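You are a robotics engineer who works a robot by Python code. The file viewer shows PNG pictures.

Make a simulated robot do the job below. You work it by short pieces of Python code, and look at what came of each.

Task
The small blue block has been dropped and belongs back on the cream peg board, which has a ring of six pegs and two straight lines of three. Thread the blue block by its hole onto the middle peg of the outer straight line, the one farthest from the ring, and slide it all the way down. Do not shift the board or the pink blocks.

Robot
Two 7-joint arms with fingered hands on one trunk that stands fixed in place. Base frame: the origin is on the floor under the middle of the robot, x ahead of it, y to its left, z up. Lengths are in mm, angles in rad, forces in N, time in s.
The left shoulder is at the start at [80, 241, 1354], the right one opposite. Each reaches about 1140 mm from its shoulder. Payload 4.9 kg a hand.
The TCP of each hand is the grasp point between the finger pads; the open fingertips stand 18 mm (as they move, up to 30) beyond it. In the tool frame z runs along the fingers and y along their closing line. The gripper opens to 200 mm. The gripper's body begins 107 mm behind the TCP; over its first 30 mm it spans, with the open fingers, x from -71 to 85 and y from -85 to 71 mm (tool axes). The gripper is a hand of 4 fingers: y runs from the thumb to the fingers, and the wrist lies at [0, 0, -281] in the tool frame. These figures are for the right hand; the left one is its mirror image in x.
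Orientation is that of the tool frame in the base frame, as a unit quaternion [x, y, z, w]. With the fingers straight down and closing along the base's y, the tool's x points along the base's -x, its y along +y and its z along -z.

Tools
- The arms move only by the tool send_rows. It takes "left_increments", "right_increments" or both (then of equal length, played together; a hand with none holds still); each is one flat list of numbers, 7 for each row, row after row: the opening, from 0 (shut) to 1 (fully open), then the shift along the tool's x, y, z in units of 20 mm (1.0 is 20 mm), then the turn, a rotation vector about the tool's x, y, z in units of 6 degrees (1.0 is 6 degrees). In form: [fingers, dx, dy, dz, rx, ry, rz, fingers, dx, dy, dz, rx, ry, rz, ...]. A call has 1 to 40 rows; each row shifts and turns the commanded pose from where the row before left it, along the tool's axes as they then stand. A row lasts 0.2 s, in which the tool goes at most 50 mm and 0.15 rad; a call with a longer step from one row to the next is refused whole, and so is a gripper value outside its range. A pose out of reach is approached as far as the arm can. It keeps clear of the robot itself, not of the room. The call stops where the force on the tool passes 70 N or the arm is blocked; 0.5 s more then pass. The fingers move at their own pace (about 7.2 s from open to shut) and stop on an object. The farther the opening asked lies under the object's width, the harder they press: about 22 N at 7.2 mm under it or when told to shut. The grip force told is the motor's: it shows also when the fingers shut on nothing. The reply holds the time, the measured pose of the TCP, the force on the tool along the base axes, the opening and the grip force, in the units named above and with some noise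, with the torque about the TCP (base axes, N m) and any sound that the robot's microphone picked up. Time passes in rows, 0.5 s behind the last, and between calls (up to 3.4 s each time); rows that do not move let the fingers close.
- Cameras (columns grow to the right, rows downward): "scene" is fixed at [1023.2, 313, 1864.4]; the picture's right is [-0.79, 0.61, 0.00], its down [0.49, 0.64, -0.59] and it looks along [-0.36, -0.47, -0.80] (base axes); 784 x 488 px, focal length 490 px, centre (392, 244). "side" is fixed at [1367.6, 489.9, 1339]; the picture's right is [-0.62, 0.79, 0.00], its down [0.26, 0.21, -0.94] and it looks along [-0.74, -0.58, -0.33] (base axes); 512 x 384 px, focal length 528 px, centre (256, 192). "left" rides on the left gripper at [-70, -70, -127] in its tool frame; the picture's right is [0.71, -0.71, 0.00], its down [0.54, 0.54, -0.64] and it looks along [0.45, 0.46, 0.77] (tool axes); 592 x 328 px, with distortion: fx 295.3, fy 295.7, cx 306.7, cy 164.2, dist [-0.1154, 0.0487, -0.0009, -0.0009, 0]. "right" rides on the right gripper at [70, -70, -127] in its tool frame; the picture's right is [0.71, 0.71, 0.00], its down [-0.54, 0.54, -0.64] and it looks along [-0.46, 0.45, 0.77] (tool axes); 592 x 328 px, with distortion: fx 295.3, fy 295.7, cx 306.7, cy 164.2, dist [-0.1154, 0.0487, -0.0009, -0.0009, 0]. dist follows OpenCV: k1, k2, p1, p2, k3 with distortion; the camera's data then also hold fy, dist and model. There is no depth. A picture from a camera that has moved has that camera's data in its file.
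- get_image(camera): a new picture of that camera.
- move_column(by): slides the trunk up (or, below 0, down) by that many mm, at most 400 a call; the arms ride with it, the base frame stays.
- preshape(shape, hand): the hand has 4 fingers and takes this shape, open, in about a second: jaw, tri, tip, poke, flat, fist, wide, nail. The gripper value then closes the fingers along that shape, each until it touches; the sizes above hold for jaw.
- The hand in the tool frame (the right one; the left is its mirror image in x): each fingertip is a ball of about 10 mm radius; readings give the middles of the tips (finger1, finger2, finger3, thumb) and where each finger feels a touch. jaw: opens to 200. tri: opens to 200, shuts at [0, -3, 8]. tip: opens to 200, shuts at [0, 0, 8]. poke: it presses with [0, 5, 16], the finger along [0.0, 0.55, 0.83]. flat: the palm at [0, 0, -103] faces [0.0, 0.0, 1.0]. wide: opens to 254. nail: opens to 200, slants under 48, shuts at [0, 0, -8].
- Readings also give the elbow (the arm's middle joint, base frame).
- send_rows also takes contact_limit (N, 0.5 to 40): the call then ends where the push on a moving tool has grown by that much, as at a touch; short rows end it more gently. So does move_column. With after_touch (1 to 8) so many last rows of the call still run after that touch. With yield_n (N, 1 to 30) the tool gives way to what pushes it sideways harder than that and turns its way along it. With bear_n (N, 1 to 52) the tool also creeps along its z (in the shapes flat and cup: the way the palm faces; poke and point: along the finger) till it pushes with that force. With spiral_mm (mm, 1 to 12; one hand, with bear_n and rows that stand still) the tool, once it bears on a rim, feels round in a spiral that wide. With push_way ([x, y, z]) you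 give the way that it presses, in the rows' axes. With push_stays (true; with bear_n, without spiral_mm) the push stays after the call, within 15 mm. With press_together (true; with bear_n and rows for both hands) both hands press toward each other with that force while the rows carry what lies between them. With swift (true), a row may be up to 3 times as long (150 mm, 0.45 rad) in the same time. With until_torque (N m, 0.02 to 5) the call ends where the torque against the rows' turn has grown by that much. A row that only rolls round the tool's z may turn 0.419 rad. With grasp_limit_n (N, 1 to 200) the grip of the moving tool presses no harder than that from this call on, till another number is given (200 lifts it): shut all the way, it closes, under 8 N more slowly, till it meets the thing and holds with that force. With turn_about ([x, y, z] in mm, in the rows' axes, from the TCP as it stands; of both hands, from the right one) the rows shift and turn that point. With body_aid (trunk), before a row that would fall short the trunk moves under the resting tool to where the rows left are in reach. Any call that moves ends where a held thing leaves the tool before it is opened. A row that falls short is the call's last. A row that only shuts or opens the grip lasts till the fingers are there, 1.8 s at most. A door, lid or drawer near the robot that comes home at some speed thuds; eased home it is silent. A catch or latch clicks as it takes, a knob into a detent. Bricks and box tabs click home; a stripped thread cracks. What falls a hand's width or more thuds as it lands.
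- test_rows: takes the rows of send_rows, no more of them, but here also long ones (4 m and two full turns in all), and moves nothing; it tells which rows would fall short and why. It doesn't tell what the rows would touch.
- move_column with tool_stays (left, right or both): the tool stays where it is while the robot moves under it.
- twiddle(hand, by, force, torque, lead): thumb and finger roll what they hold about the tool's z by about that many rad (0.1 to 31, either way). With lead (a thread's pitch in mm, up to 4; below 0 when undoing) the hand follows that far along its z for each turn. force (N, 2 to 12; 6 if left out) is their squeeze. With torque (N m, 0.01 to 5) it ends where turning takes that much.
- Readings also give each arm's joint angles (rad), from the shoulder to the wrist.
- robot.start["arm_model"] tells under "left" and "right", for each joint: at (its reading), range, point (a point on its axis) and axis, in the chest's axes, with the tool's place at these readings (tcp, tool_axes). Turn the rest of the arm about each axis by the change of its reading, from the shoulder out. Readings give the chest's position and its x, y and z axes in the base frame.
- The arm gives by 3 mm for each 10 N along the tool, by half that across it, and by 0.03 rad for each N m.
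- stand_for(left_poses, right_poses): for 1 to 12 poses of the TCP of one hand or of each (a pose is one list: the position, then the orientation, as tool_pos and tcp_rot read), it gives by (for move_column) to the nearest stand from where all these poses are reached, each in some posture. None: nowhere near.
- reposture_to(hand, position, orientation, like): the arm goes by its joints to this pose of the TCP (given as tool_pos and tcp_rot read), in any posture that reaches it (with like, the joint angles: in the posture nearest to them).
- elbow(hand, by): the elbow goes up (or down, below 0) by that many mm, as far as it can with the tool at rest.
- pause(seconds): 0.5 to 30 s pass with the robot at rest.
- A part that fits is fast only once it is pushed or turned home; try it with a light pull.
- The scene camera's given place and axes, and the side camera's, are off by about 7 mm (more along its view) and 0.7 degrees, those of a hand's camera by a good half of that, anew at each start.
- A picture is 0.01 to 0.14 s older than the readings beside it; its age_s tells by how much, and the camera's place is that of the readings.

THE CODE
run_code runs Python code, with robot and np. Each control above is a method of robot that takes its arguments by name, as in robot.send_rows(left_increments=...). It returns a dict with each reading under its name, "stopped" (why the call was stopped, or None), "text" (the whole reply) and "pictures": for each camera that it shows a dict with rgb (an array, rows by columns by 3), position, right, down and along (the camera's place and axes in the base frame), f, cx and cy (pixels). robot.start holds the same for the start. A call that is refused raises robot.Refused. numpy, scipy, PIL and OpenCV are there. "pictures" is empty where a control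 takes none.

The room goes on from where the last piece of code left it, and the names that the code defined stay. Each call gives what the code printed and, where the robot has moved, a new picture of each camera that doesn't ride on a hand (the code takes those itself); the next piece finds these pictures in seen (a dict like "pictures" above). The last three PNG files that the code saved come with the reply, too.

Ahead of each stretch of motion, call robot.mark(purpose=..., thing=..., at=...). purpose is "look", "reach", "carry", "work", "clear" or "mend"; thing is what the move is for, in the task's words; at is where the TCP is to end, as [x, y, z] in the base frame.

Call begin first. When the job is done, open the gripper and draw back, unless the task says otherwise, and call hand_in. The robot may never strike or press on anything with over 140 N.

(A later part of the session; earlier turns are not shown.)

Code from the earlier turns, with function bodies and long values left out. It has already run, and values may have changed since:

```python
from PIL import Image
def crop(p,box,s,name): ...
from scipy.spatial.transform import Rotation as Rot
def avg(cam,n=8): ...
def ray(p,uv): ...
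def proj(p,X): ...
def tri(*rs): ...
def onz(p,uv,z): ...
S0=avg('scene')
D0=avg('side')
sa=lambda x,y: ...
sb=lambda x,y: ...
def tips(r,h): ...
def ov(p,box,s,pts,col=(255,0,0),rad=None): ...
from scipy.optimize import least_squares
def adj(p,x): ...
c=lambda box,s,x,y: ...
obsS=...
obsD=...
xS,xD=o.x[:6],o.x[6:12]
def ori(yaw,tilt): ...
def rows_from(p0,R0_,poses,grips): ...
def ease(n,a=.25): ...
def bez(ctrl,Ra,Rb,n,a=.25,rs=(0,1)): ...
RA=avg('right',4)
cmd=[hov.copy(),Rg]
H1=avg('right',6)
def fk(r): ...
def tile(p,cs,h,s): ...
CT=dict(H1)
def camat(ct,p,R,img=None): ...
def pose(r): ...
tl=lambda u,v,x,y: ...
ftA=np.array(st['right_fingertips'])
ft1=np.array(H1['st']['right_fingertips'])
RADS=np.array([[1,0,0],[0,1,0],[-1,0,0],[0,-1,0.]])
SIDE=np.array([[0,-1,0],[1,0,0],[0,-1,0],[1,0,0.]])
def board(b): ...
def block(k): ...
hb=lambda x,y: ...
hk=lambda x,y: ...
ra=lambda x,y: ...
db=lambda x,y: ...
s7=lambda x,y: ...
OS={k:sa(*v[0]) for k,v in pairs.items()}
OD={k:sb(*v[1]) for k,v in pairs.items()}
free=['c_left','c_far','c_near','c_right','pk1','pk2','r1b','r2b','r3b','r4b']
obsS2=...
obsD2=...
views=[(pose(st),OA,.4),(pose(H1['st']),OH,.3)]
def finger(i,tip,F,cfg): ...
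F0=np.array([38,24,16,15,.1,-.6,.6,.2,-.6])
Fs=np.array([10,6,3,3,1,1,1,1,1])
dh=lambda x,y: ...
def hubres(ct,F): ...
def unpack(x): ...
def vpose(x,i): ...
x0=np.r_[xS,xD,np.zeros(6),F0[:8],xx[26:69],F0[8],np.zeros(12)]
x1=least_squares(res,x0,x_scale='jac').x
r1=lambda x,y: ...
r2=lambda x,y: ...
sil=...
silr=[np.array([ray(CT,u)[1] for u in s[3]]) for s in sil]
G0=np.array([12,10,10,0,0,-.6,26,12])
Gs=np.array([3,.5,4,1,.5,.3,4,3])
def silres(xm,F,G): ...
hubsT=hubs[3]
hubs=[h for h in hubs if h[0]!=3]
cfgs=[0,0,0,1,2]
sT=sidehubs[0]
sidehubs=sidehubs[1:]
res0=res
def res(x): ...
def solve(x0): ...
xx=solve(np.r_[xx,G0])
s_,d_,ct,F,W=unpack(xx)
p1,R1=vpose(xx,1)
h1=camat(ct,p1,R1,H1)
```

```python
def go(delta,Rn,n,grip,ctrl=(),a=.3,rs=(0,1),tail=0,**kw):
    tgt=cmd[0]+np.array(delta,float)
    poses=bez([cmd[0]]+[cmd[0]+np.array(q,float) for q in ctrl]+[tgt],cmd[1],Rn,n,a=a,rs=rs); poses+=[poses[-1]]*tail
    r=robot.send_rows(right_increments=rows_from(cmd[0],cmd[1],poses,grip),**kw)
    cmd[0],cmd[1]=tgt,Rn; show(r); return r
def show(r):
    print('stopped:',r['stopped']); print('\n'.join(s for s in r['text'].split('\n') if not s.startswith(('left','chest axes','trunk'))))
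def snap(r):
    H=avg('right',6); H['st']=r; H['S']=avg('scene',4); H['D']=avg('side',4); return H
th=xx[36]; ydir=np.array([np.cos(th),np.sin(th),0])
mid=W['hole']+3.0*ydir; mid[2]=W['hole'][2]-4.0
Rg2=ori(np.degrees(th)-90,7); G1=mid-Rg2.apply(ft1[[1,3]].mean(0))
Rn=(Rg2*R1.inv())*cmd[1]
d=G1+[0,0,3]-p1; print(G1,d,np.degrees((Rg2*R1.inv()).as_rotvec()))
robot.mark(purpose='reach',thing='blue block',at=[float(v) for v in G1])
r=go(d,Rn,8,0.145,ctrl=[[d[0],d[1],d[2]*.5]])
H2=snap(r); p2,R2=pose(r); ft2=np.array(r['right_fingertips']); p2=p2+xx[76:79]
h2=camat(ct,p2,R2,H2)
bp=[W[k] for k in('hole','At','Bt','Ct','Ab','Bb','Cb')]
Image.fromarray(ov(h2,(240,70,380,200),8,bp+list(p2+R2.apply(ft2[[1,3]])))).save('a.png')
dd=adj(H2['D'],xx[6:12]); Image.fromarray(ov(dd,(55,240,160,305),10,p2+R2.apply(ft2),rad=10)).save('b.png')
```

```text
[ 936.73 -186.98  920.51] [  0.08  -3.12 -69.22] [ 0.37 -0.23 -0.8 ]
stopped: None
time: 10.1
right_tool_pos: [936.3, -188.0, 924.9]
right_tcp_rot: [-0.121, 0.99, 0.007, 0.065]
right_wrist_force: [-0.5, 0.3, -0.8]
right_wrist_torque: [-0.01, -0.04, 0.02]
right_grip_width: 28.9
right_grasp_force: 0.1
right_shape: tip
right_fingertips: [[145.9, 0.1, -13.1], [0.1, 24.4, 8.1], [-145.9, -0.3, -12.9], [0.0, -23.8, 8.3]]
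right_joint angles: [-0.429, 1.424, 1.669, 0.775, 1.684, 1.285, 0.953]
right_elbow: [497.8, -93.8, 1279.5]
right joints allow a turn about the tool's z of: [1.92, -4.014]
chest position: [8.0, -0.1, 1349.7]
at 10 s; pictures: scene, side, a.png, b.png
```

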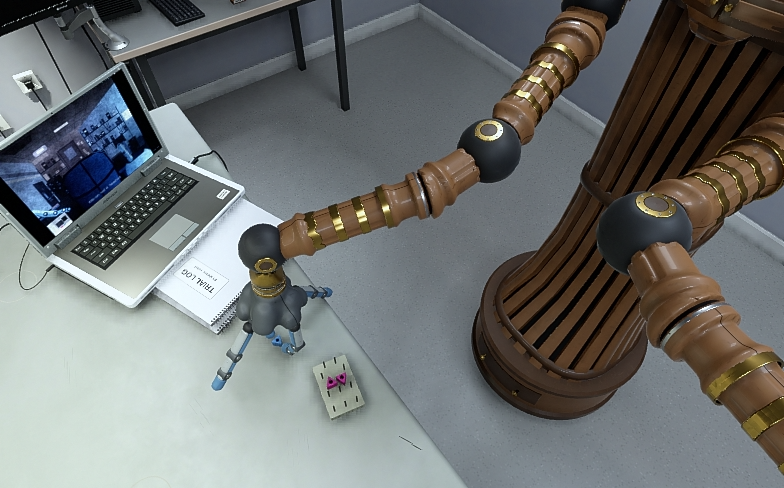

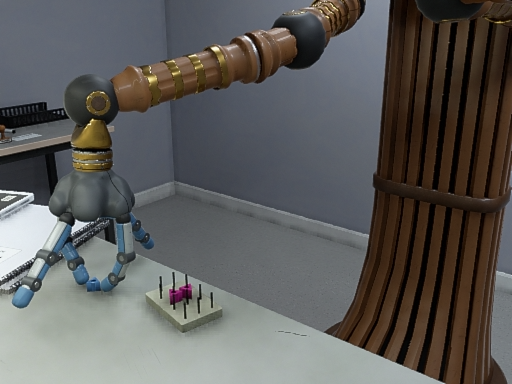

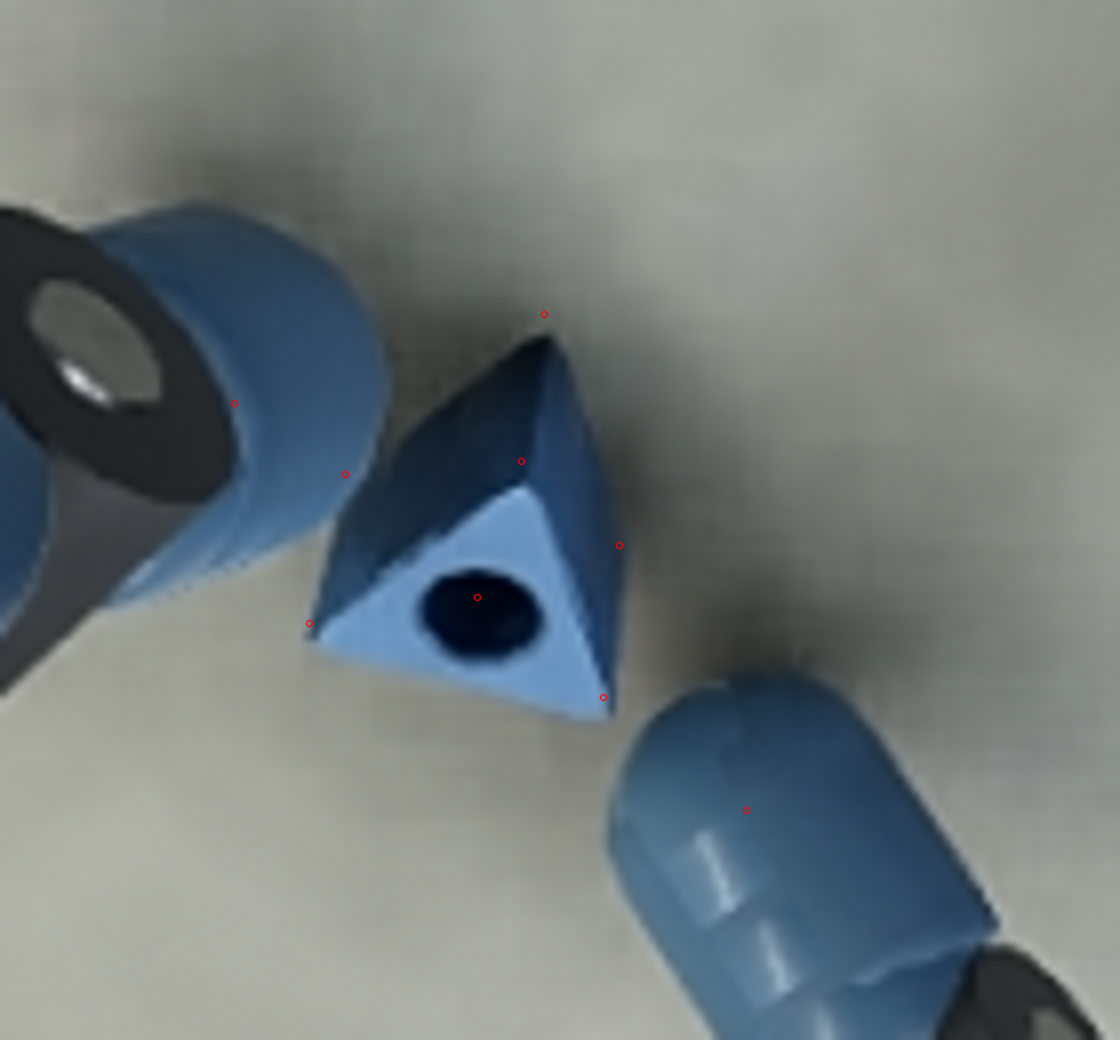

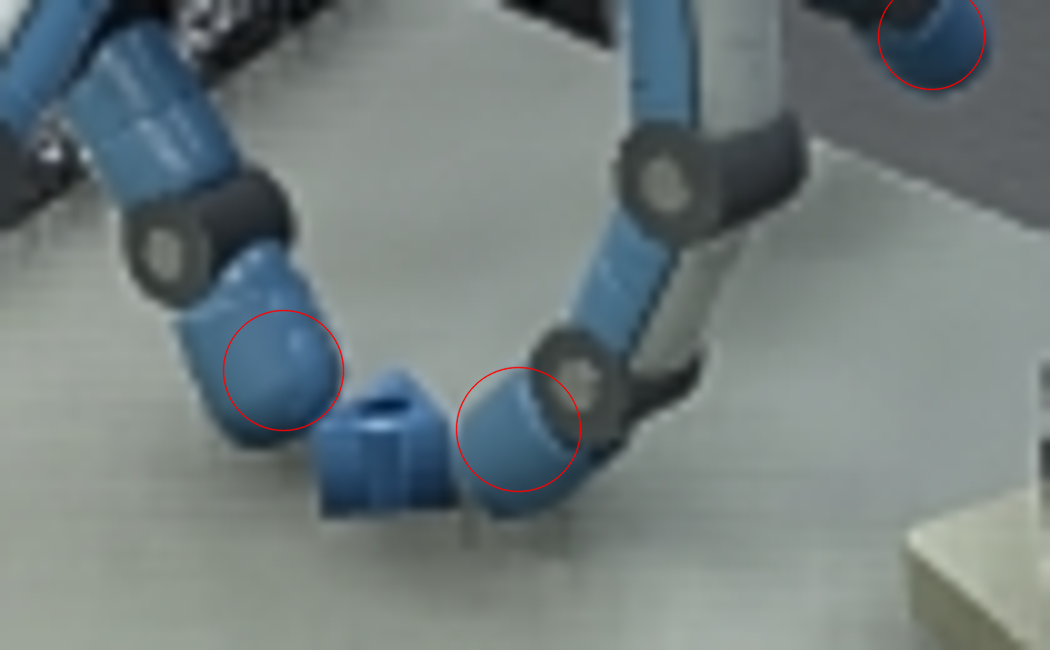

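```python
def campose(H):
    A=np.array([H['right'],H['down'],H['along']]).T; B=np.array([CT['right'],CT['down'],CT['along']]).T
    R=Rot.from_matrix(A@B.T); return H['position']-R.apply(CT['position']),R
for H in(RA,H1,H2):
    p,R=campose(H); q,Q=pose(H['st']); print(p,q,p-q,np.degrees((R*Q.inv()).as_rotvec()))
k2=lambda x,y:c((240,70),8,x,y); d2=lambda x,y:c((55,240),10,x,y)
O2={'hole':k2(481,614),'At':k2(528,481),'Bt':k2(309,639),'Ct':k2(611,720),'Ab':k2(551,333)}
views.append((pose(H2['st']),O2,.25))
res1=res
def res(x):
    y=x[:-8];G=x[-8:]; s,d,ct,F,W=unpack(y); p,R=vpose(y,2); r=[]
    F2=F.copy(); F2[5]-=.05; F2[8]-=.04
    e,m=finger(1,ft2[1],F2,1); r+=list((proj(d,p+R.apply(e*[-1,1,1]))[0]-d2(577,386))/.5)+list((proj(d,p+R.apply(m*[-1,1,1]))[0]-d2(667,184))/.5)
    a=G[5]-.05; e=ft2[3]-G[6]*(RADS[3]*np.sin(a)+[0,0,np.cos(a)])+[-G[7],0,0]; r+=list((proj(d,p+R.apply(e))[0]-d2(165,253))/.5)
    return np.r_[r,res1(x)]
x0=np.r_[xx[:-8],np.zeros(6),xx[-8:]]
sols=[]
for mode in(0,1):
    for i,H in enumerate((RA,H1,H2)): views[i]=((pose(H['st']) if mode==0 else campose(H)),)+views[i][1:]
    x_=solve(x0); s_,d_,ct_,F_,W_=unpack(x_); p2,R2=vpose(x_,2); sols.append(x_)
    print(mode,p2,'hole in tool',R2.inv().apply(W_['hole']-p2),'C',R2.inv().apply(W_['Ct']-[0,0,4]-p2),'tips z',(p2+R2.apply(ft2))[:,2]-W_['Ab'][2],'yaw',np.degrees(np.arctan2(*R2.apply([0,1,0])[[1,0]])))
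```

```text
[ 417.93 -619.86 1163.57] [ 417.6 -622.3 1166.2] [ 0.33  2.44 -2.63] [-0.06  0.04  0.02]
[ 938.49 -183.05  991.09] [ 936.7 -183.9  991.9] [ 1.79  0.85 -0.81] [ 0.08 -0.03  0.01]
[ 937.2  -186.85  922.9 ] [ 936.3 -188.   924.9] [ 0.9   1.15 -2.  ] [0.06 0.15 0.09]
cost 120.9337295996385 365
mount [-1.28  4.52  7.02] [0.   0.3  0.08] [0.4  0.38 0.53]
F [41.57 27.21 11.11 10.18  0.11 -0.85  0.65  0.33] -0.4351401800377193 G [11.   10.62 10.57 -0.57  0.94 -0.57 27.1   9.76]
board [899.72  11.15 914.97  -0.22  23.08  31.15  25.36] -12.834323483233563 [0.57 0.52 0.58 0.   0.1  0.28 0.17]
block [ 938.6  -188.97  916.67    1.81   12.33   16.26] 103.7041347513624 [0.5  0.52 0.63 0.01 0.1  0.26]
[[-0.28  0.11 -0.23 -0.05  0.08  0.15]
 [-0.13  0.25  1.22 -0.02 -0.03  0.01]
 [ 0.15 -0.26 -0.34  0.01 -0.01  0.  ]]
hub res [ 0.48 -0.18  1.28  0.51 -0.82 -0.36 -0.07 -0.15  0.19  0.26 -0.17 -0.05  0.27 -0.21 -0.42 -0.89 -0.14  0.14 -0.23  0.13 -0.47 -0.11  0.36  0.53
 -1.63 -1.61  0.01 -0.25  0.05  0.13  0.16]
sil [-0.04  0.01  0.34  0.54 -0.33  1.24  0.14 -0.57  1.88  0.09  0.28 -0.75  0.74  2.67  0.23 -0.25  0.05 -0.09 -0.6  -0.72  0.26  0.37  0.46  0.4
  0.44  0.33 -0.43 -0.39  0.37 -0.01 -1.49 -1.47 -1.31 -0.72 -0.29 -0.33 -0.12  0.21 -0.71  0.04  0.4  -0.56 -0.31  0.17  0.28  0.03  0.44  1.39
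  0.38  0.61]
0 [ 936.45 -188.26  924.56] hole in tool [-0.87 -1.2   8.08] C [-0.4  11.14 12.03] tips z [18.07 16.06 56.01 15.96] yaw 103.9297812740173
cost 123.42467978738979 365
mount [-1.04  4.34  6.95] [-0.05  0.25  0.09] [0.4  0.38 0.53]
F [41.62 27.25 11.2  10.23  0.1  -0.84  0.64  0.33] -0.4349667490810349 G [11.03 10.64 10.58 -0.61  1.05 -0.57 27.38  9.94]
board [900.36  11.89 914.36  -0.22  23.09  31.18  25.34] -12.818216820393323 [0.66 0.53 0.58 0.   0.1  0.28 0.17]
block [ 939.25 -188.27  915.75    1.81   12.32   16.22] 103.69379507037348 [0.58 0.53 0.63 0.01 0.1  0.26]
[[-0.12  0.01 -0.02 -0.    0.01  0.07]
 [-1.17  0.07  0.96 -0.04  0.03  0.02]
 [ 0.13 -0.45  0.39  0.01 -0.02  0.  ]]
hub res [ 0.41  0.16  1.19  0.83 -1.14  0.03 -0.08 -0.18  0.12  0.18 -0.09 -0.13  0.4  -0.32 -0.38 -0.78 -0.37  0.21 -0.36  0.32 -0.44 -0.    0.36  0.54
 -1.6  -1.59  0.   -0.24  0.04  0.13  0.17]
sil [-0.04  0.17  0.21  0.44 -0.32  1.27  0.14 -0.61  2.1   0.09  0.34 -0.69  0.72  2.61  0.22 -0.19  0.17  0.08 -0.42 -0.57  0.34  0.38  0.42  0.42
  0.51  0.41 -0.34 -0.32  0.4  -0.03 -1.55 -1.47 -1.28 -0.64 -0.26 -0.34 -0.18  0.1  -0.84 -0.09  0.32 -0.57 -0.38  0.07  0.17 -0.08  0.35  1.33
  0.38  0.56]
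1 [ 937.33 -187.31  923.29] hole in tool [-0.64 -1.4   7.69] C [-0.2  10.92 11.66] tips z [18.   15.71 55.31 15.54] yaw 104.01994798883224
at 10 s; pictures: none, as the robot has not moved
```

```python
xx=sols[0]; s_,d_,ct,F,W=unpack(xx)
for i,H in enumerate((RA,H1,H2)): views[i]=(pose(H['st']),)+views[i][1:]
d=cmd[1].apply([-.35,1.45,3.5])
r=go(d,cmd[1],3,[.145,.145,.145]+[0]*4,tail=4,grasp_limit_n=6)
H3=snap(r); p3,R3=pose(r); ft3=np.array(r['right_fingertips'])
h3=camat(ct,p3,R3,H3); print(campose(H3)[0])
bp=[W[k] for k in('hole','At','Bt','Ct','Ab','Bb','Cb')]
Image.fromarray(ov(h3,(240,70,380,200),8,bp+list(p3+R3.apply(ft3[[1,3]])))).save('a.png')
dd=adj(H3['D'],xx[6:12]); Image.fromarray(ov(dd,(55,240,160,305),10,p3+R3.apply(ft3),rad=10)).save('b.png')
```

```text
stopped: None
time: 12.7
right_tool_pos: [936.8, -186.6, 922.8]
right_tcp_rot: [-0.121, 0.991, 0.008, 0.06]
right_wrist_force: [-1.0, -1.4, 2.8]
right_mean force: [-0.85, 0.09, 0.96]
right_wrist_torque: [-0.12, 0.41, -0.05]
right_grip_width: 15.3
right_grasp_force: 5.5
right_shape: tip
right_fingertips: [[130.3, -0.5, -0.5], [0.4, 17.1, 8.1], [-120.1, 0.1, 5.2], [-0.4, -17.2, 7.8]]
right_touch: [[130.0, 0.1, 7.2], [0.3, 9.9, 7.9], -, [0.2, -10.6, 7.8]]
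right_joint angles: [-0.422, 1.421, 1.667, 0.756, 1.677, 1.292, 0.967]
right_elbow: [497.6, -97.8, 1276.7]
right joints allow a turn about the tool's z of: [1.92, -4.014]
chest position: [6.9, 2.0, 1349.3]
[ 936.61 -185.64  921.44]
at 13 s; pictures: scene, side, a.png, b.png
```

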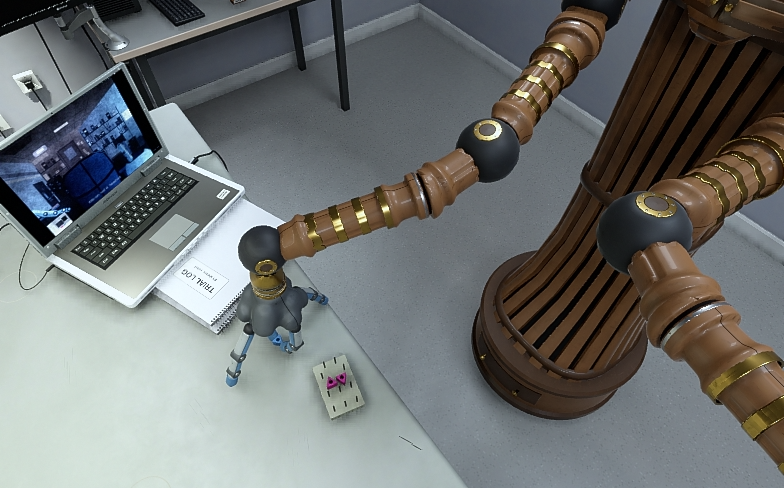

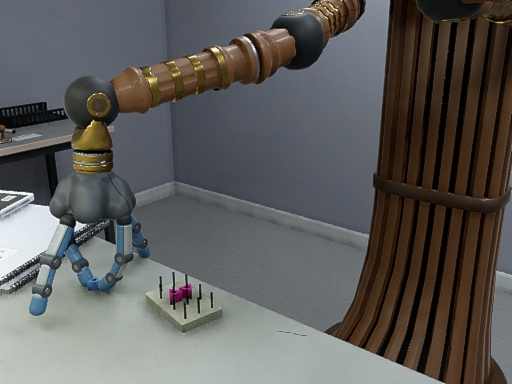

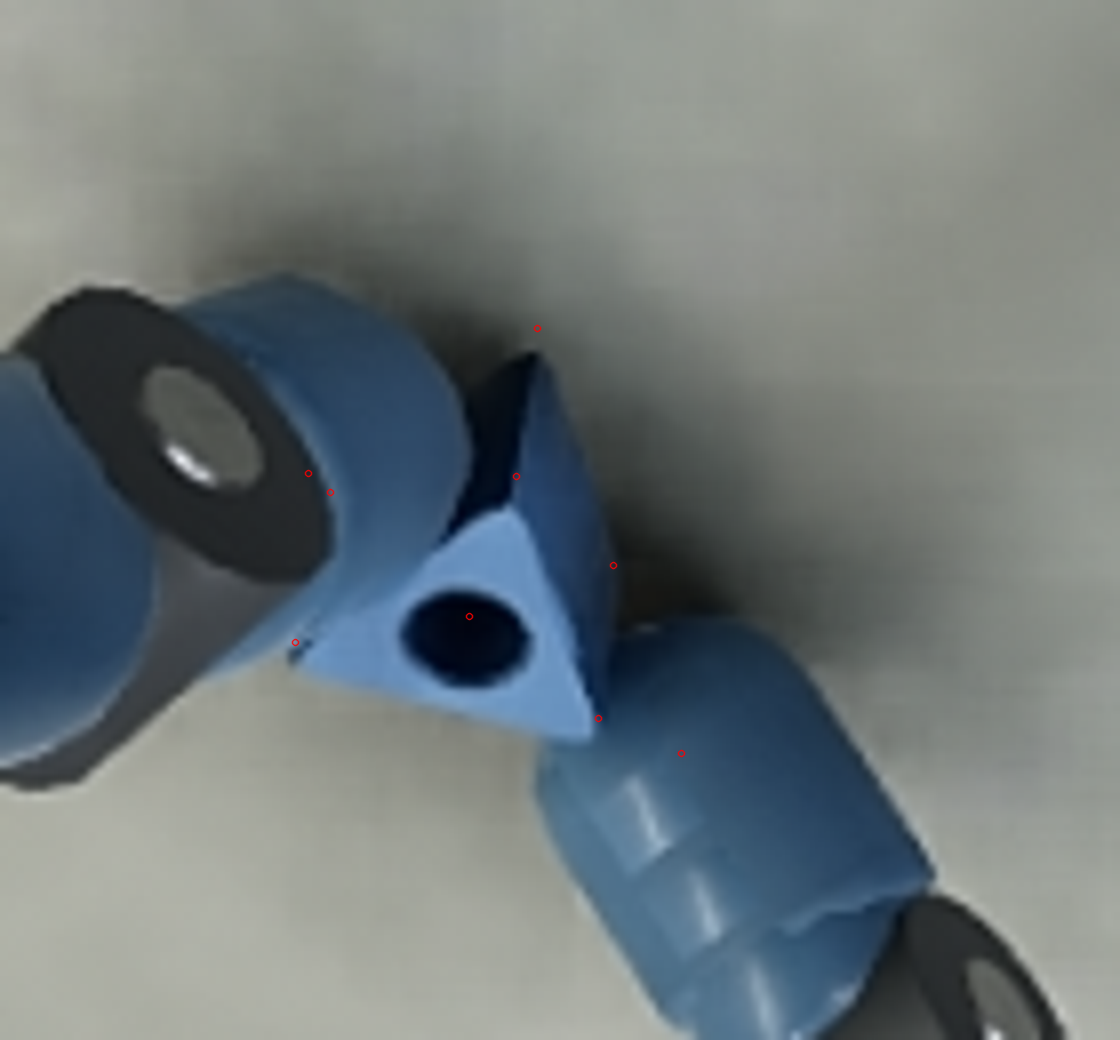

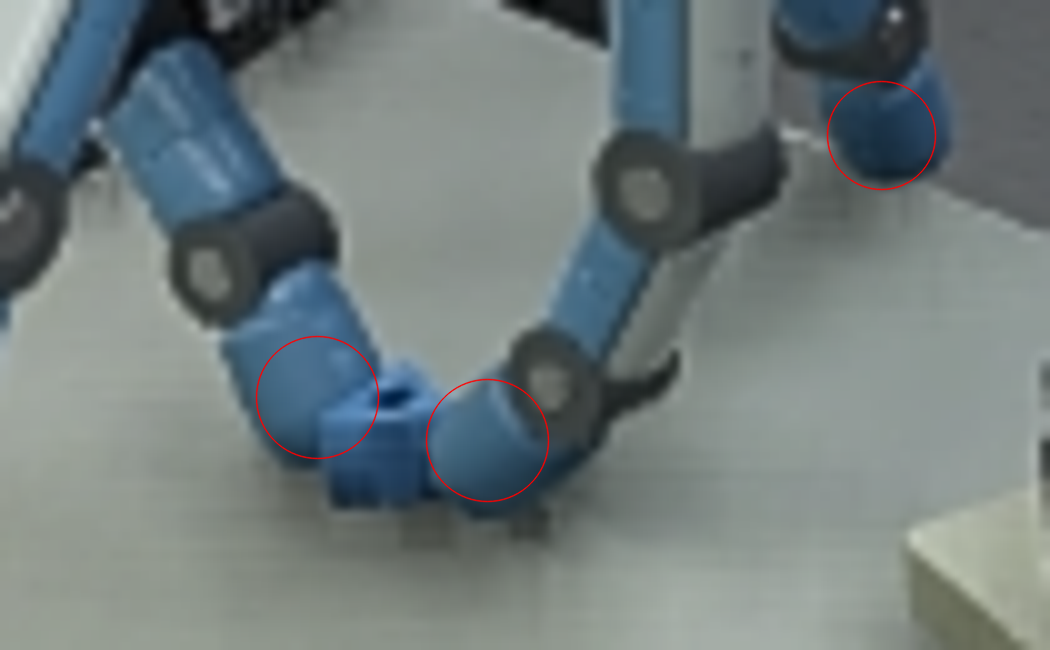

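```python
Rz=Rot.from_euler('z',25.2,degrees=True); Rn=Rz*cmd[1]
hole_t=np.array([-.6,-3,3.5]); R4=Rz*R3
tcp_h=W['o2t']+[0,0,12+16.25]-R4.apply(hole_t)
off=p3-cmd[0]; off[2]=1.5; d=tcp_h-off-cmd[0]; print(tcp_h,d,p3-cmd[0])
ctrl=[[0,0,70],[0,5,95],d+[5,-40,28]]
poses=bez([cmd[0]]+[cmd[0]+np.array(q,float) for q in ctrl]+[cmd[0]+d],cmd[1],Rn,20,a=.3,rs=(.12,.95))
print(np.array([np.r_[p,p+R.apply([120,0,5])] for p,R in poses]))
t=robot.test_rows(right_increments=rows_from(cmd[0],cmd[1],poses+[(poses[-1][0]-[0,0,38],Rn)],0))['text']; print(t)
if t.startswith('every'):
    robot.mark(purpose='carry',thing='blue block',at=[float(v) for v in tcp_h-[0,0,37]])
    r=go(d,Rn,20,0,ctrl=ctrl,rs=(.12,.95))
    H4=snap(r); p4,R4=pose(r); ft4=np.array(r['right_fingertips']); print(campose(H4)[0])
    h4=camat(ct,p4,R4,H4)
    Image.fromarray(ov(h4,(220,0,420,200),6,[W[k] for k in W if k[0] in 'oic'])).save('a.png')
    Image.fromarray(H4['rgb']).resize((1184,656),Image.BICUBIC).save('c.png')
    dd=adj(H4['D'],xx[6:12]); Image.fromarray(ov(dd,(135,240,245,340),10,None)).save('b.png')
```

```text
[897.04  12.83 971.98] [-39.76 199.43  51.07] [-0.84  0.35  3.38]
[[ 937.64 -186.94  920.96  822.85 -215.89  900.73]
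 [ 937.64 -186.92  925.61  822.85 -215.86  905.37]
 [ 937.62 -186.78  933.34  822.83 -215.72  913.11]
 [ 937.52 -186.16  944.16  822.73 -215.1   923.92]
 [ 937.12 -183.95  957.89  822.78 -214.65  937.65]
 [ 935.79 -177.3   973.4   822.58 -211.94  953.17]
 [ 933.03 -163.97  985.81  821.22 -202.86  965.58]
 [ 929.5  -147.14  992.68  819.24 -190.24  972.45]
 [ 925.73 -129.26  995.92  817.18 -176.51  975.69]
 [ 921.92 -111.13  996.96  815.23 -162.44  976.73]
 [ 918.11  -92.96  996.52  813.44 -148.27  976.29]
 [ 914.35  -74.84  994.97  811.85 -134.08  974.73]
 [ 910.66  -56.81  992.47  810.48 -119.89  972.23]
 [ 907.07  -38.92  989.04  809.34 -105.74  968.81]
 [ 903.91  -22.69  985.02  808.56  -92.86  964.79]
 [ 901.46   -9.6   980.93  808.14  -82.45  960.69]
 [ 899.72    0.36  977.04  808.03  -74.53  956.8 ]
 [ 898.62    7.24  973.69  807.07  -67.82  953.46]
 [ 898.05   11.21  971.34  806.5   -63.86  951.11]
 [ 897.89   12.48  970.48  806.34  -62.58  950.25]]
every row is in reach
right fingertips at the last pose, as now bent (base frame): [[798.0, -68.0, 917.0], [887.0, 27.0, 925.0], [990.0, 89.0, 944.0], [909.0, 1.0, 925.0]]
stopped: None
time: 17.1
right_tool_pos: [897.9, 12.5, 970.1]
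right_tcp_rot: [-0.335, 0.94, 0.024, 0.061]
right_wrist_force: [0.8, -0.6, -0.4]
right_wrist_torque: [0.01, -0.03, 0.0]
right_grip_width: 15.3
right_grasp_force: 5.8
right_shape: tip
right_fingertips: [[121.1, 0.3, 5.2], [0.4, 17.1, 8.1], [-116.3, 0.2, 6.6], [-0.4, -17.2, 7.8]]
right_touch: [-, [-0.5, 10.4, 8.0], -, [-0.2, -10.3, 8.3]]
right_joint angles: [-0.682, 1.491, 1.677, 0.833, 1.665, 1.349, 0.717]
right_elbow: [450.5, 8.3, 1309.5]
right joints allow a turn about the tool's z of: [2.269, -3.665]
chest position: [7.6, 1.5, 1349.4]
[896.63  13.42 969.  ]
at 17 s; pictures: scene, side, a.png, c.png, b.png
```

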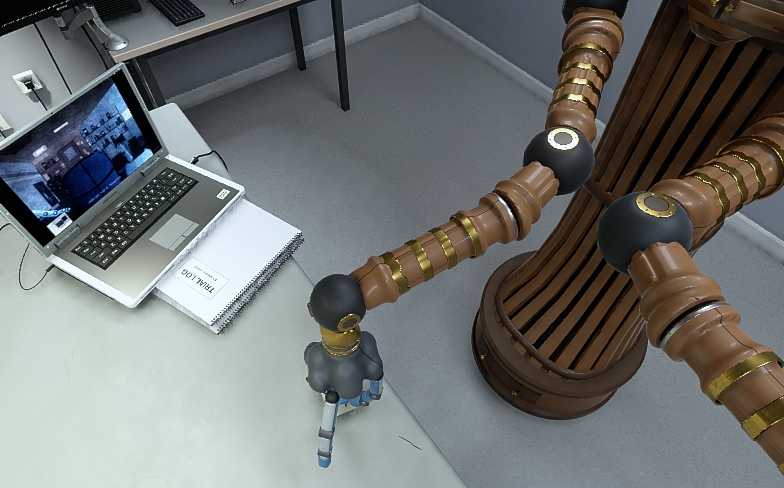

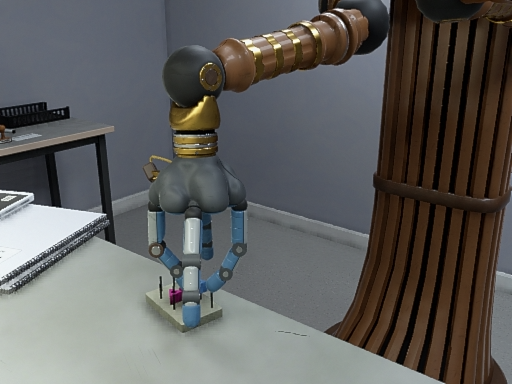

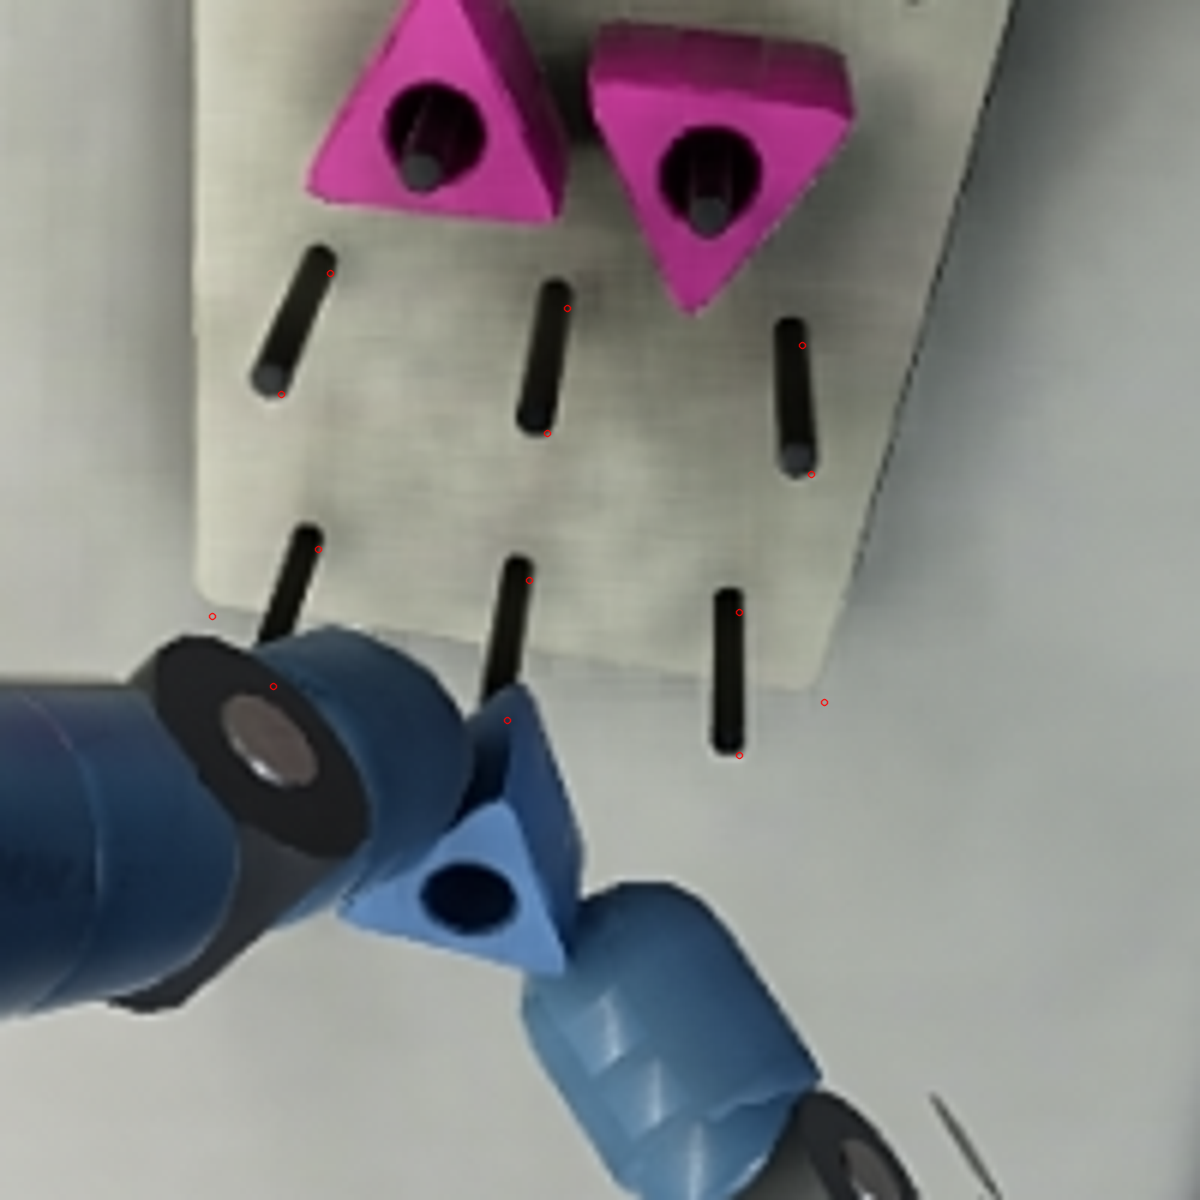

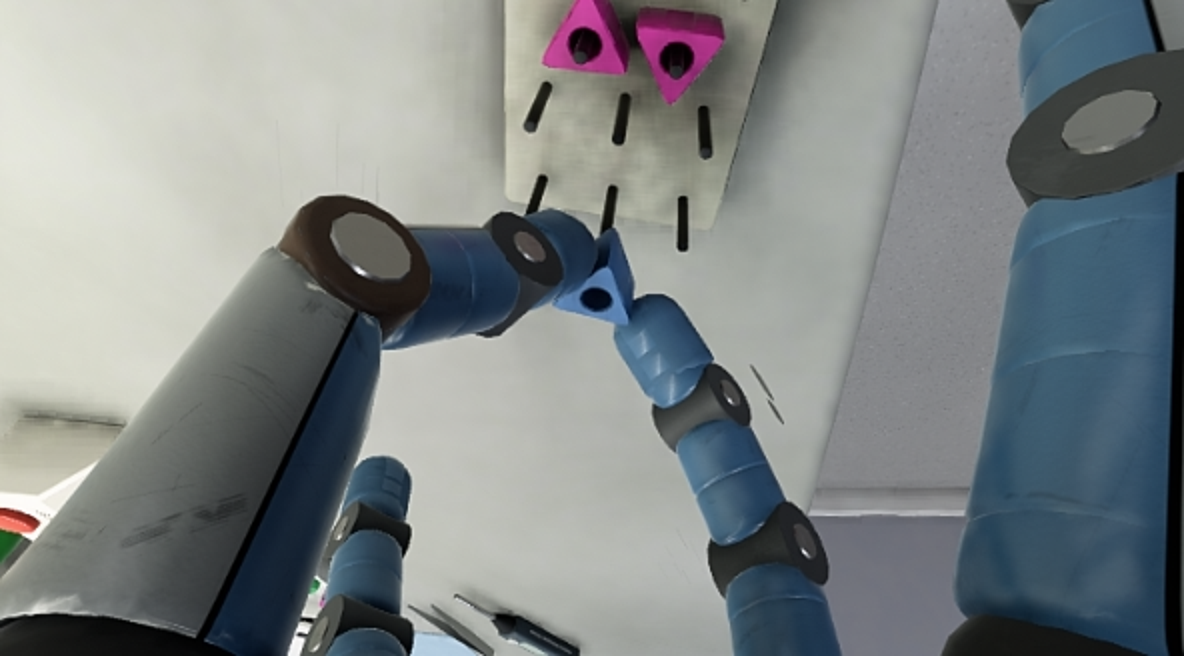

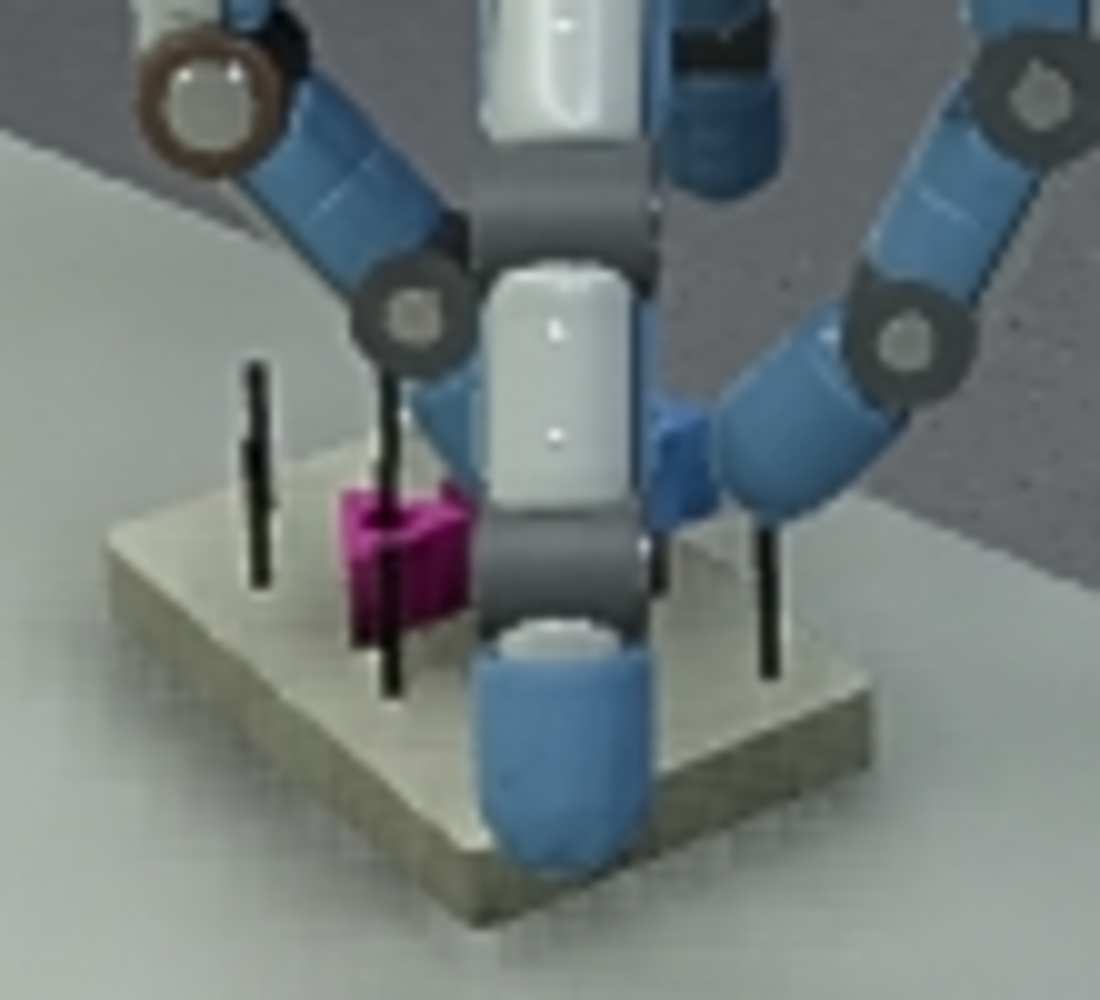

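```python
k4=lambda x,y:c((220,0),6,x,y)
O4={k:k4(*v) for k,v in dict(i1b=(320,260),i1t=(270,380),i2b=(556,294),i2t=(535,419),i3b=(790,331),i3t=(798,459),o1b=(308,536),o2b=(518,568),o3b=(729,600),o3t=(728,740),pk1=(435,131),pk2=(710,175)).items()}
views.append((pose(H4['st']),O4,.25))
xx=solve(np.r_[xx[:-8],np.zeros(6),xx[-8:]]); s_,d_,ct,F,W=unpack(xx); p4,R4=vpose(xx,3); print(p4)
h4=camat(ct,p4,R4,H4); print(proj(h4,np.array([W[k] for k in O4]))-np.array(list(O4.values())))
from scipy.ndimage import map_coordinates
def edges(img,f,ts,hw=2.0):
    out=[]
    for t in ts:
        u=f(t); tg=f(t+1e-3)-u; tg/=np.linalg.norm(tg); n=np.array([tg[1],-tg[0]]); s=np.linspace(-hw,hw,41)
        pr=np.stack([map_coordinates(img[...,ch],[(u[1]+s*n[1]),(u[0]+s*n[0])],order=1) for ch in range(3)],1)@[.3,.59,.11]
        w=(pr-pr[0])/(pr[-1]-pr[0]); k=np.argmax(w>.5); s0=s[k-1]+(.5-w[k-1])/(w[k]-w[k-1])*(s[1]-s[0]); out.append(u+n*s0)
    return np.array(out)
def circ(cam,C,rad=4.1):
    for _ in range(2):
        e=edges(cam['f32'],lambda t:proj(cam,C+rad*np.array([np.cos(t),np.sin(t),0]))[0],np.linspace(0,6.28,40))
        X=np.array([onz(cam,u,C[2]) for u in e]); o=least_squares(lambda v:np.linalg.norm(X[:,:2]-v[:2],axis=1)-v[2],[C[0],C[1],rad],loss='soft_l1',f_scale=.05); C=np.r_[o.x[:2],C[2]]; rad=o.x[2]
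    return C,rad,np.std(o.fun)
print(circ(camat(ct,*vpose(xx,1),H1),W['hole'])); print(circ(camat(ct,*vpose(xx,2),H2),W['hole']))
for z in np.arange(964,970.):
    C,rad,sd=circ(h4,onz(h4,k4(468,898),z)); print(C,round(rad,3),round(sd,3),'tool',R4.inv().apply(C-p4),'to peg',W['o2t']-C)
OB={'hole':k4(468,898),'At':k4(502,800),'Bt':k4(337,916),'Ct':k4(562,976),'Ab':k4(522,683)}
BM=block([0,0,0,np.pi/2,xx[37],xx[38]])
def fitblock(cam,p,R,OB):
    def f(v):
        Q=Rot.from_rotvec(v[3:])*Rot.from_euler('z',39,degrees=True); X=v[:3]+Q.apply(np.array([BM[k] for k in OB]))
        return np.r_[((proj(cam,X)-np.array(list(OB.values())))/.3).ravel(),(R.inv().apply(v[:3]+Q.apply([0,3,-4])-p)[1])/.6,v[3:]/.1]
    o=least_squares(f,np.r_[p-[0,0,4],0,0,0]); v=o.x; Q=Rot.from_rotvec(v[3:])
    print('top',v[:3],'bottom',v[:3]+Q.apply([0,0,-xx[38]]),'rot',np.degrees(v[3:]),'tool',R.inv().apply(v[:3]-p),o.fun); return v[:3],v[:3]+Q.apply([0,0,-xx[38]])
top4,bot4=fitblock(h4,p4,R4,OB); print(W['o2t'])
dd=adj(H4['D'],xx[6:12]); Image.fromarray(ov(dd,(135,240,245,340),10,p4+R4.apply(ft4),rad=10)).save('b.png')
Image.fromarray(np.hstack([ov(H,(270,105,325,170),10,None) for H in(H2,H4)])).save('a.png')
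```

```text
cost 124.77496088892045 395
mount [-1.37  4.59  6.99] [-0.    0.32  0.08] [0.38 0.37 0.49]
F [41.59 27.24 11.08 10.14  0.11 -0.85  0.65  0.33] -0.43415224055272095 G [11.   10.62 10.57 -0.65  0.88 -0.57 27.16  9.77]
board [899.99  10.92 914.76  -0.22  23.05  31.1   25.34] -12.848572529006987 [0.48 0.47 0.53 0.   0.08 0.15 0.14]
block [ 938.79 -189.18  916.49    1.81   12.33   16.26] 103.68223676156782 [0.46 0.51 0.61 0.01 0.1  0.26]
[[-0.25  0.09 -0.24 -0.06  0.08  0.13]
 [ 0.06 -0.    0.99 -0.03 -0.03 -0.  ]
 [ 0.32 -0.52 -0.56  0.01 -0.01 -0.  ]
 [-0.7   0.72  0.69  0.02  0.05  0.01]]
hub res [ 0.55 -0.23  1.31  0.43 -0.78 -0.42 -0.08 -0.1   0.22  0.32 -0.2  -0.12  0.26 -0.3  -0.42 -1.01 -0.18  0.1  -0.21  0.16 -0.49 -0.03  0.36  0.54
 -1.64 -1.62  0.01 -0.25  0.05  0.13  0.17]
sil [-0.03 -0.04  0.42  0.51 -0.33  1.24  0.14 -0.65  1.77  0.1   0.29 -0.74  0.74  2.64  0.21 -0.24  0.09 -0.03 -0.54 -0.67  0.28  0.32  0.47  0.41
  0.46  0.35 -0.4  -0.37  0.38 -0.01 -1.51 -1.48 -1.34 -0.75 -0.31 -0.33 -0.1   0.23 -0.68  0.08  0.43 -0.57 -0.34  0.11  0.19 -0.06  0.37  1.35
  0.38  0.6 ]
[897.2   13.22 970.79]
[[ 0.   -0.  ]
 [-0.06 -0.08]
 [-0.02  0.1 ]
 [-0.07 -0.15]
 [ 0.08  0.09]
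 [ 0.01  0.02]
 [ 0.06  0.08]
 [ 0.17 -0.12]
 [-0.05 -0.12]
 [ 0.03  0.22]
 [-0.07  0.04]
 [ 0.02 -0.02]]
(array([ 938.92, -189.14,  916.49]), np.float64(4.087630195115696), np.float64(0.08189366493261833))
(array([ 938.86, -189.19,  916.49]), np.float64(4.127550807728505), np.float64(0.09963166178759128))
[900.55  14.65 964.  ] 4.33 0.067 tool [-2.59 -1.05  7.18] to peg [ -0.56  -3.74 -23.9 ]
[900.32  13.75 965.  ] 4.293 0.067 tool [-1.98 -1.6   6.09] to peg [ -0.33  -2.83 -24.9 ]
[900.1   12.84 966.  ] 4.256 0.066 tool [-1.37 -2.15  5.  ] to peg [ -0.11  -1.92 -25.9 ]
[899.87  11.94 967.  ] 4.219 0.065 tool [-0.75 -2.71  3.91] to peg [  0.12  -1.02 -26.9 ]
[899.64  11.03 968.  ] 4.182 0.065 tool [-0.14 -3.26  2.81] to peg [  0.35  -0.11 -27.9 ]
[899.42  10.13 969.  ] 4.144 0.064 tool [ 0.47 -3.81  1.72] to peg [  0.57   0.79 -28.9 ]
top [900.32  12.96 965.91] bottom [900.06  12.67 949.65] rot [-1.04  0.93 -0.61] tool [-1.6  -2.2   5.12] [-0.67  1.    0.25 -0.38 -0.36 -0.2   0.46 -0.09  0.08 -0.51  1.27 -0.18  0.16 -0.11]
[899.99  10.92 940.1 ]
at 17 s; pictures: b.png, a.png
```

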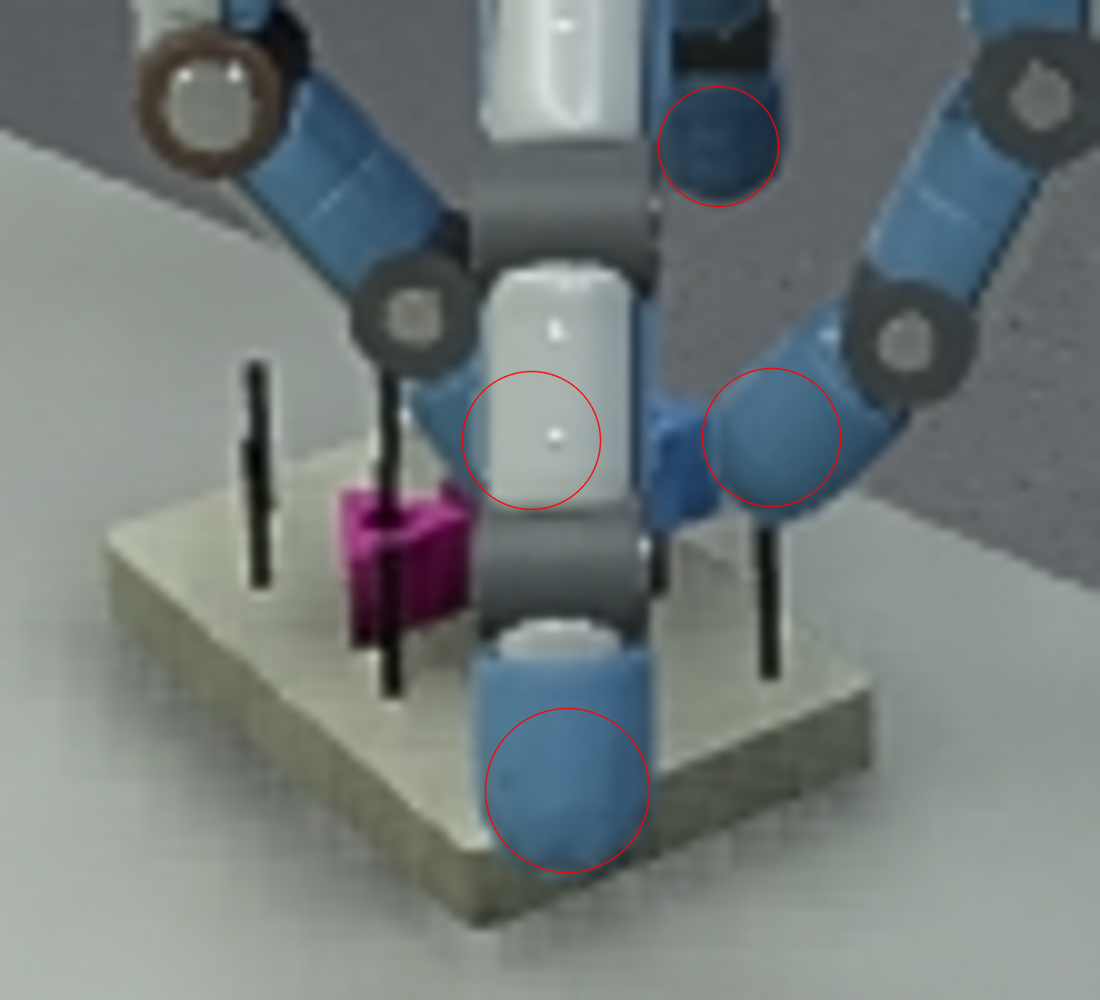

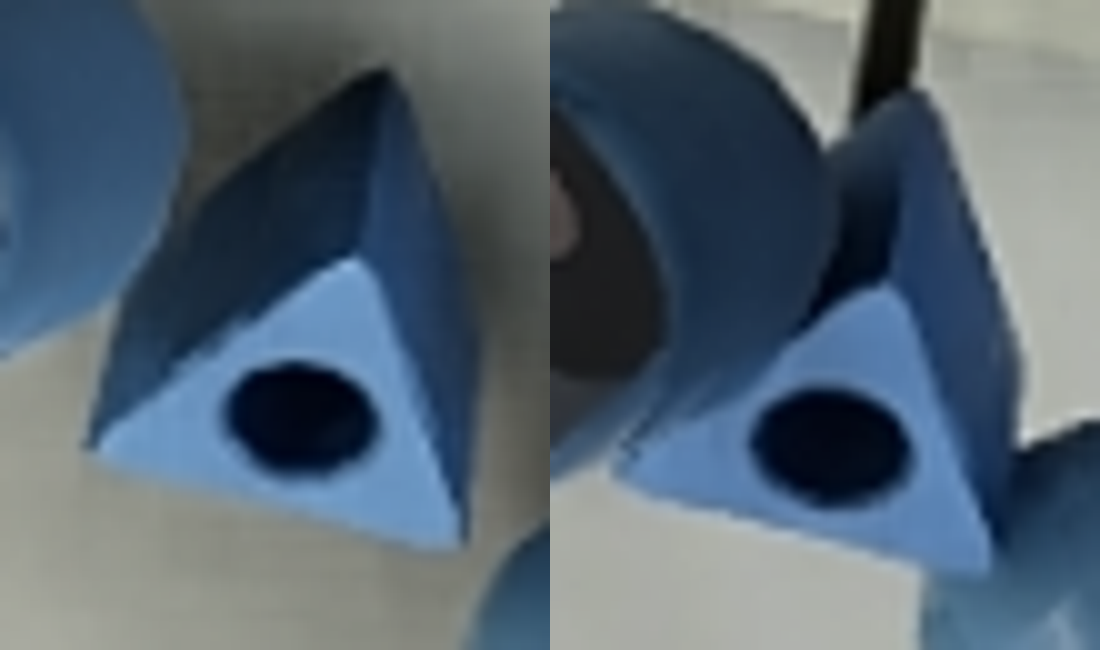

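```python
hole_t=np.array([-.75,-2.7,3.9]); top4=p4+R4.apply(hole_t)
d4=lambda x,y:c((135,240),10,x,y)
for nm,u in dict(th_dist=(414,318),th_mid=(211,106),f_dist=(906,341),f_mid=(1040,96),th_back=(411,405),th_back2=(470,485),f_back=(905,420),f_back2=(835,490),f_bot=(780,522)).items():
    o_,dr=ray(dd,d4(*u)); o_=R4.inv().apply(o_-p4); dr=R4.inv().apply(dr); w=-10 if('dist' in nm or 'mid' in nm) else 0; print(nm,o_+dr*(w-o_[0])/dr[0])
Q=Rot.from_euler('z',38.5,degrees=True)
print('Cb side px',(proj(dd,top4+Q.apply([BM['Cb'],BM['Ct'],BM['At']]))+.5-[135,240])*10)
def clear(p,R,op=0):
    out={}
    for nm,i,a in(('th',3,-.66),('f',1,-.92)):
        tip=ft4[i]+RADS[i]*op; ax=RADS[i]*np.sin(a)+[0,0,np.cos(a)]; nr=RADS[i]*np.cos(a)-[0,0,np.sin(a)]
        A=p+R.apply(tip+nr*.9-ax*1.2-np.outer(np.linspace(0,26,27),ax))
        for k in('o1','o3','i1','i2'):
            B=W[k+'b']+np.outer(np.linspace(0,1,26),[0,0,xx[32]]); D=A[:,None]-B[None]
            h=np.maximum(np.linalg.norm(D[...,:2],axis=2)-1.6,0); v=np.sqrt(h**2+D[...,2]**2).min()-11
            if v<5: out[nm+k]=round(float(v),1)
    return out
for dy in(-3,0,2,4):
  R=Rot.from_euler('z',dy,degrees=True)*R4
  for out_ in(0,1):
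    for gap in(0,3):
        p=W['o2b']+[0,0,16.26+gap]-R.apply(hole_t)+R.apply([0,out_,0]); print(dy,out_,gap,clear(p,R),'open',clear(p,R,3.5))
print(p+R.apply(ft4[0]),np.degrees(np.arctan2(*R4.apply([0,1,0])[[1,0]])))
```

```text
th_dist [-10.   -31.64 -14.55]
th_mid [-10.   -58.5  -46.08]
f_dist [-10.    37.23 -10.08]
f_mid [-10.    56.66 -45.86]
th_back [  0.   -34.09   2.29]
th_back2 [  0.   -26.16  14.56]
f_back [ 0.   36.33  5.66]
f_back2 [ 0.   26.06 16.15]
f_bot [ 0.   18.05 20.92]
Cb side px [[721.29 514.03]
 [717.47 413.83]
 [595.96 377.91]]
-3 0 0 {'tho1': 2.5, 'thi1': -1.2, 'fo3': 2.4} open {'tho1': 2.5, 'thi1': -3.3, 'fo3': 3.7}
-3 0 3 {'tho1': 2.5, 'thi1': 0.5, 'fo3': 2.4} open {'tho1': 2.5, 'thi1': -1.7, 'fo3': 3.7}
-3 1 0 {'tho1': 2.6, 'thi1': -0.6, 'fo3': 2.7} open {'tho1': 2.4, 'thi1': -2.8, 'fo3': 4.2}
-3 1 3 {'tho1': 2.6, 'thi1': 1.2, 'fo3': 2.7} open {'tho1': 2.4, 'thi1': -1.1, 'fo3': 4.2}
0 0 0 {'tho1': 1.6, 'thi1': -0.4, 'fo3': 1.3} open {'tho1': 1.5, 'thi1': -2.1, 'fo3': 2.5}
0 0 3 {'tho1': 1.6, 'thi1': 1.2, 'fo3': 1.3} open {'tho1': 1.5, 'thi1': -0.7, 'fo3': 2.5}
0 1 0 {'tho1': 1.8, 'thi1': 0.2, 'fo3': 1.6} open {'tho1': 1.5, 'thi1': -1.7, 'fo3': 3.0}
0 1 3 {'tho1': 1.8, 'thi1': 1.8, 'fo3': 1.6} open {'tho1': 1.5, 'thi1': -0.2, 'fo3': 3.0}
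2 0 0 {'tho1': 1.1, 'thi1': 0.3, 'fo3': 0.6} open {'tho1': 0.8, 'thi1': -1.2, 'fo3': 1.7}
2 0 3 {'tho1': 1.1, 'thi1': 1.8, 'fo3': 0.6} open {'tho1': 0.8, 'thi1': 0.1, 'fo3': 1.7}
2 1 0 {'tho1': 1.2, 'thi1': 0.8, 'fo3': 0.8} open {'tho1': 0.8, 'thi1': -0.9, 'fo3': 2.2}
2 1 3 {'tho1': 1.2, 'thi1': 2.4, 'fo3': 0.8} open {'tho1': 0.8, 'thi1': 0.5, 'fo3': 2.2}
4 0 0 {'tho1': 0.5, 'thi1': 1.1, 'fo3': -0.1} open {'tho1': 0.2, 'thi1': -0.3, 'fo3': 0.9}
4 0 3 {'tho1': 0.5, 'thi1': 2.5, 'fo3': -0.1} open {'tho1': 0.2, 'thi1': 0.9, 'fo3': 0.9}
4 1 0 {'tho1': 0.7, 'thi1': 1.5, 'fo3': 0.1} open {'tho1': 0.2, 'thi1': 0.0, 'fo3': 1.4}
4 1 3 {'tho1': 0.7, 'thi1': 3.0, 'fo3': 0.1} open {'tho1': 0.2, 'thi1': 1.3, 'fo3': 1.4}
[809.33 -68.78 916.88] 129.2601202257435
at 17 s; pictures: none, as the robot has not moved
```

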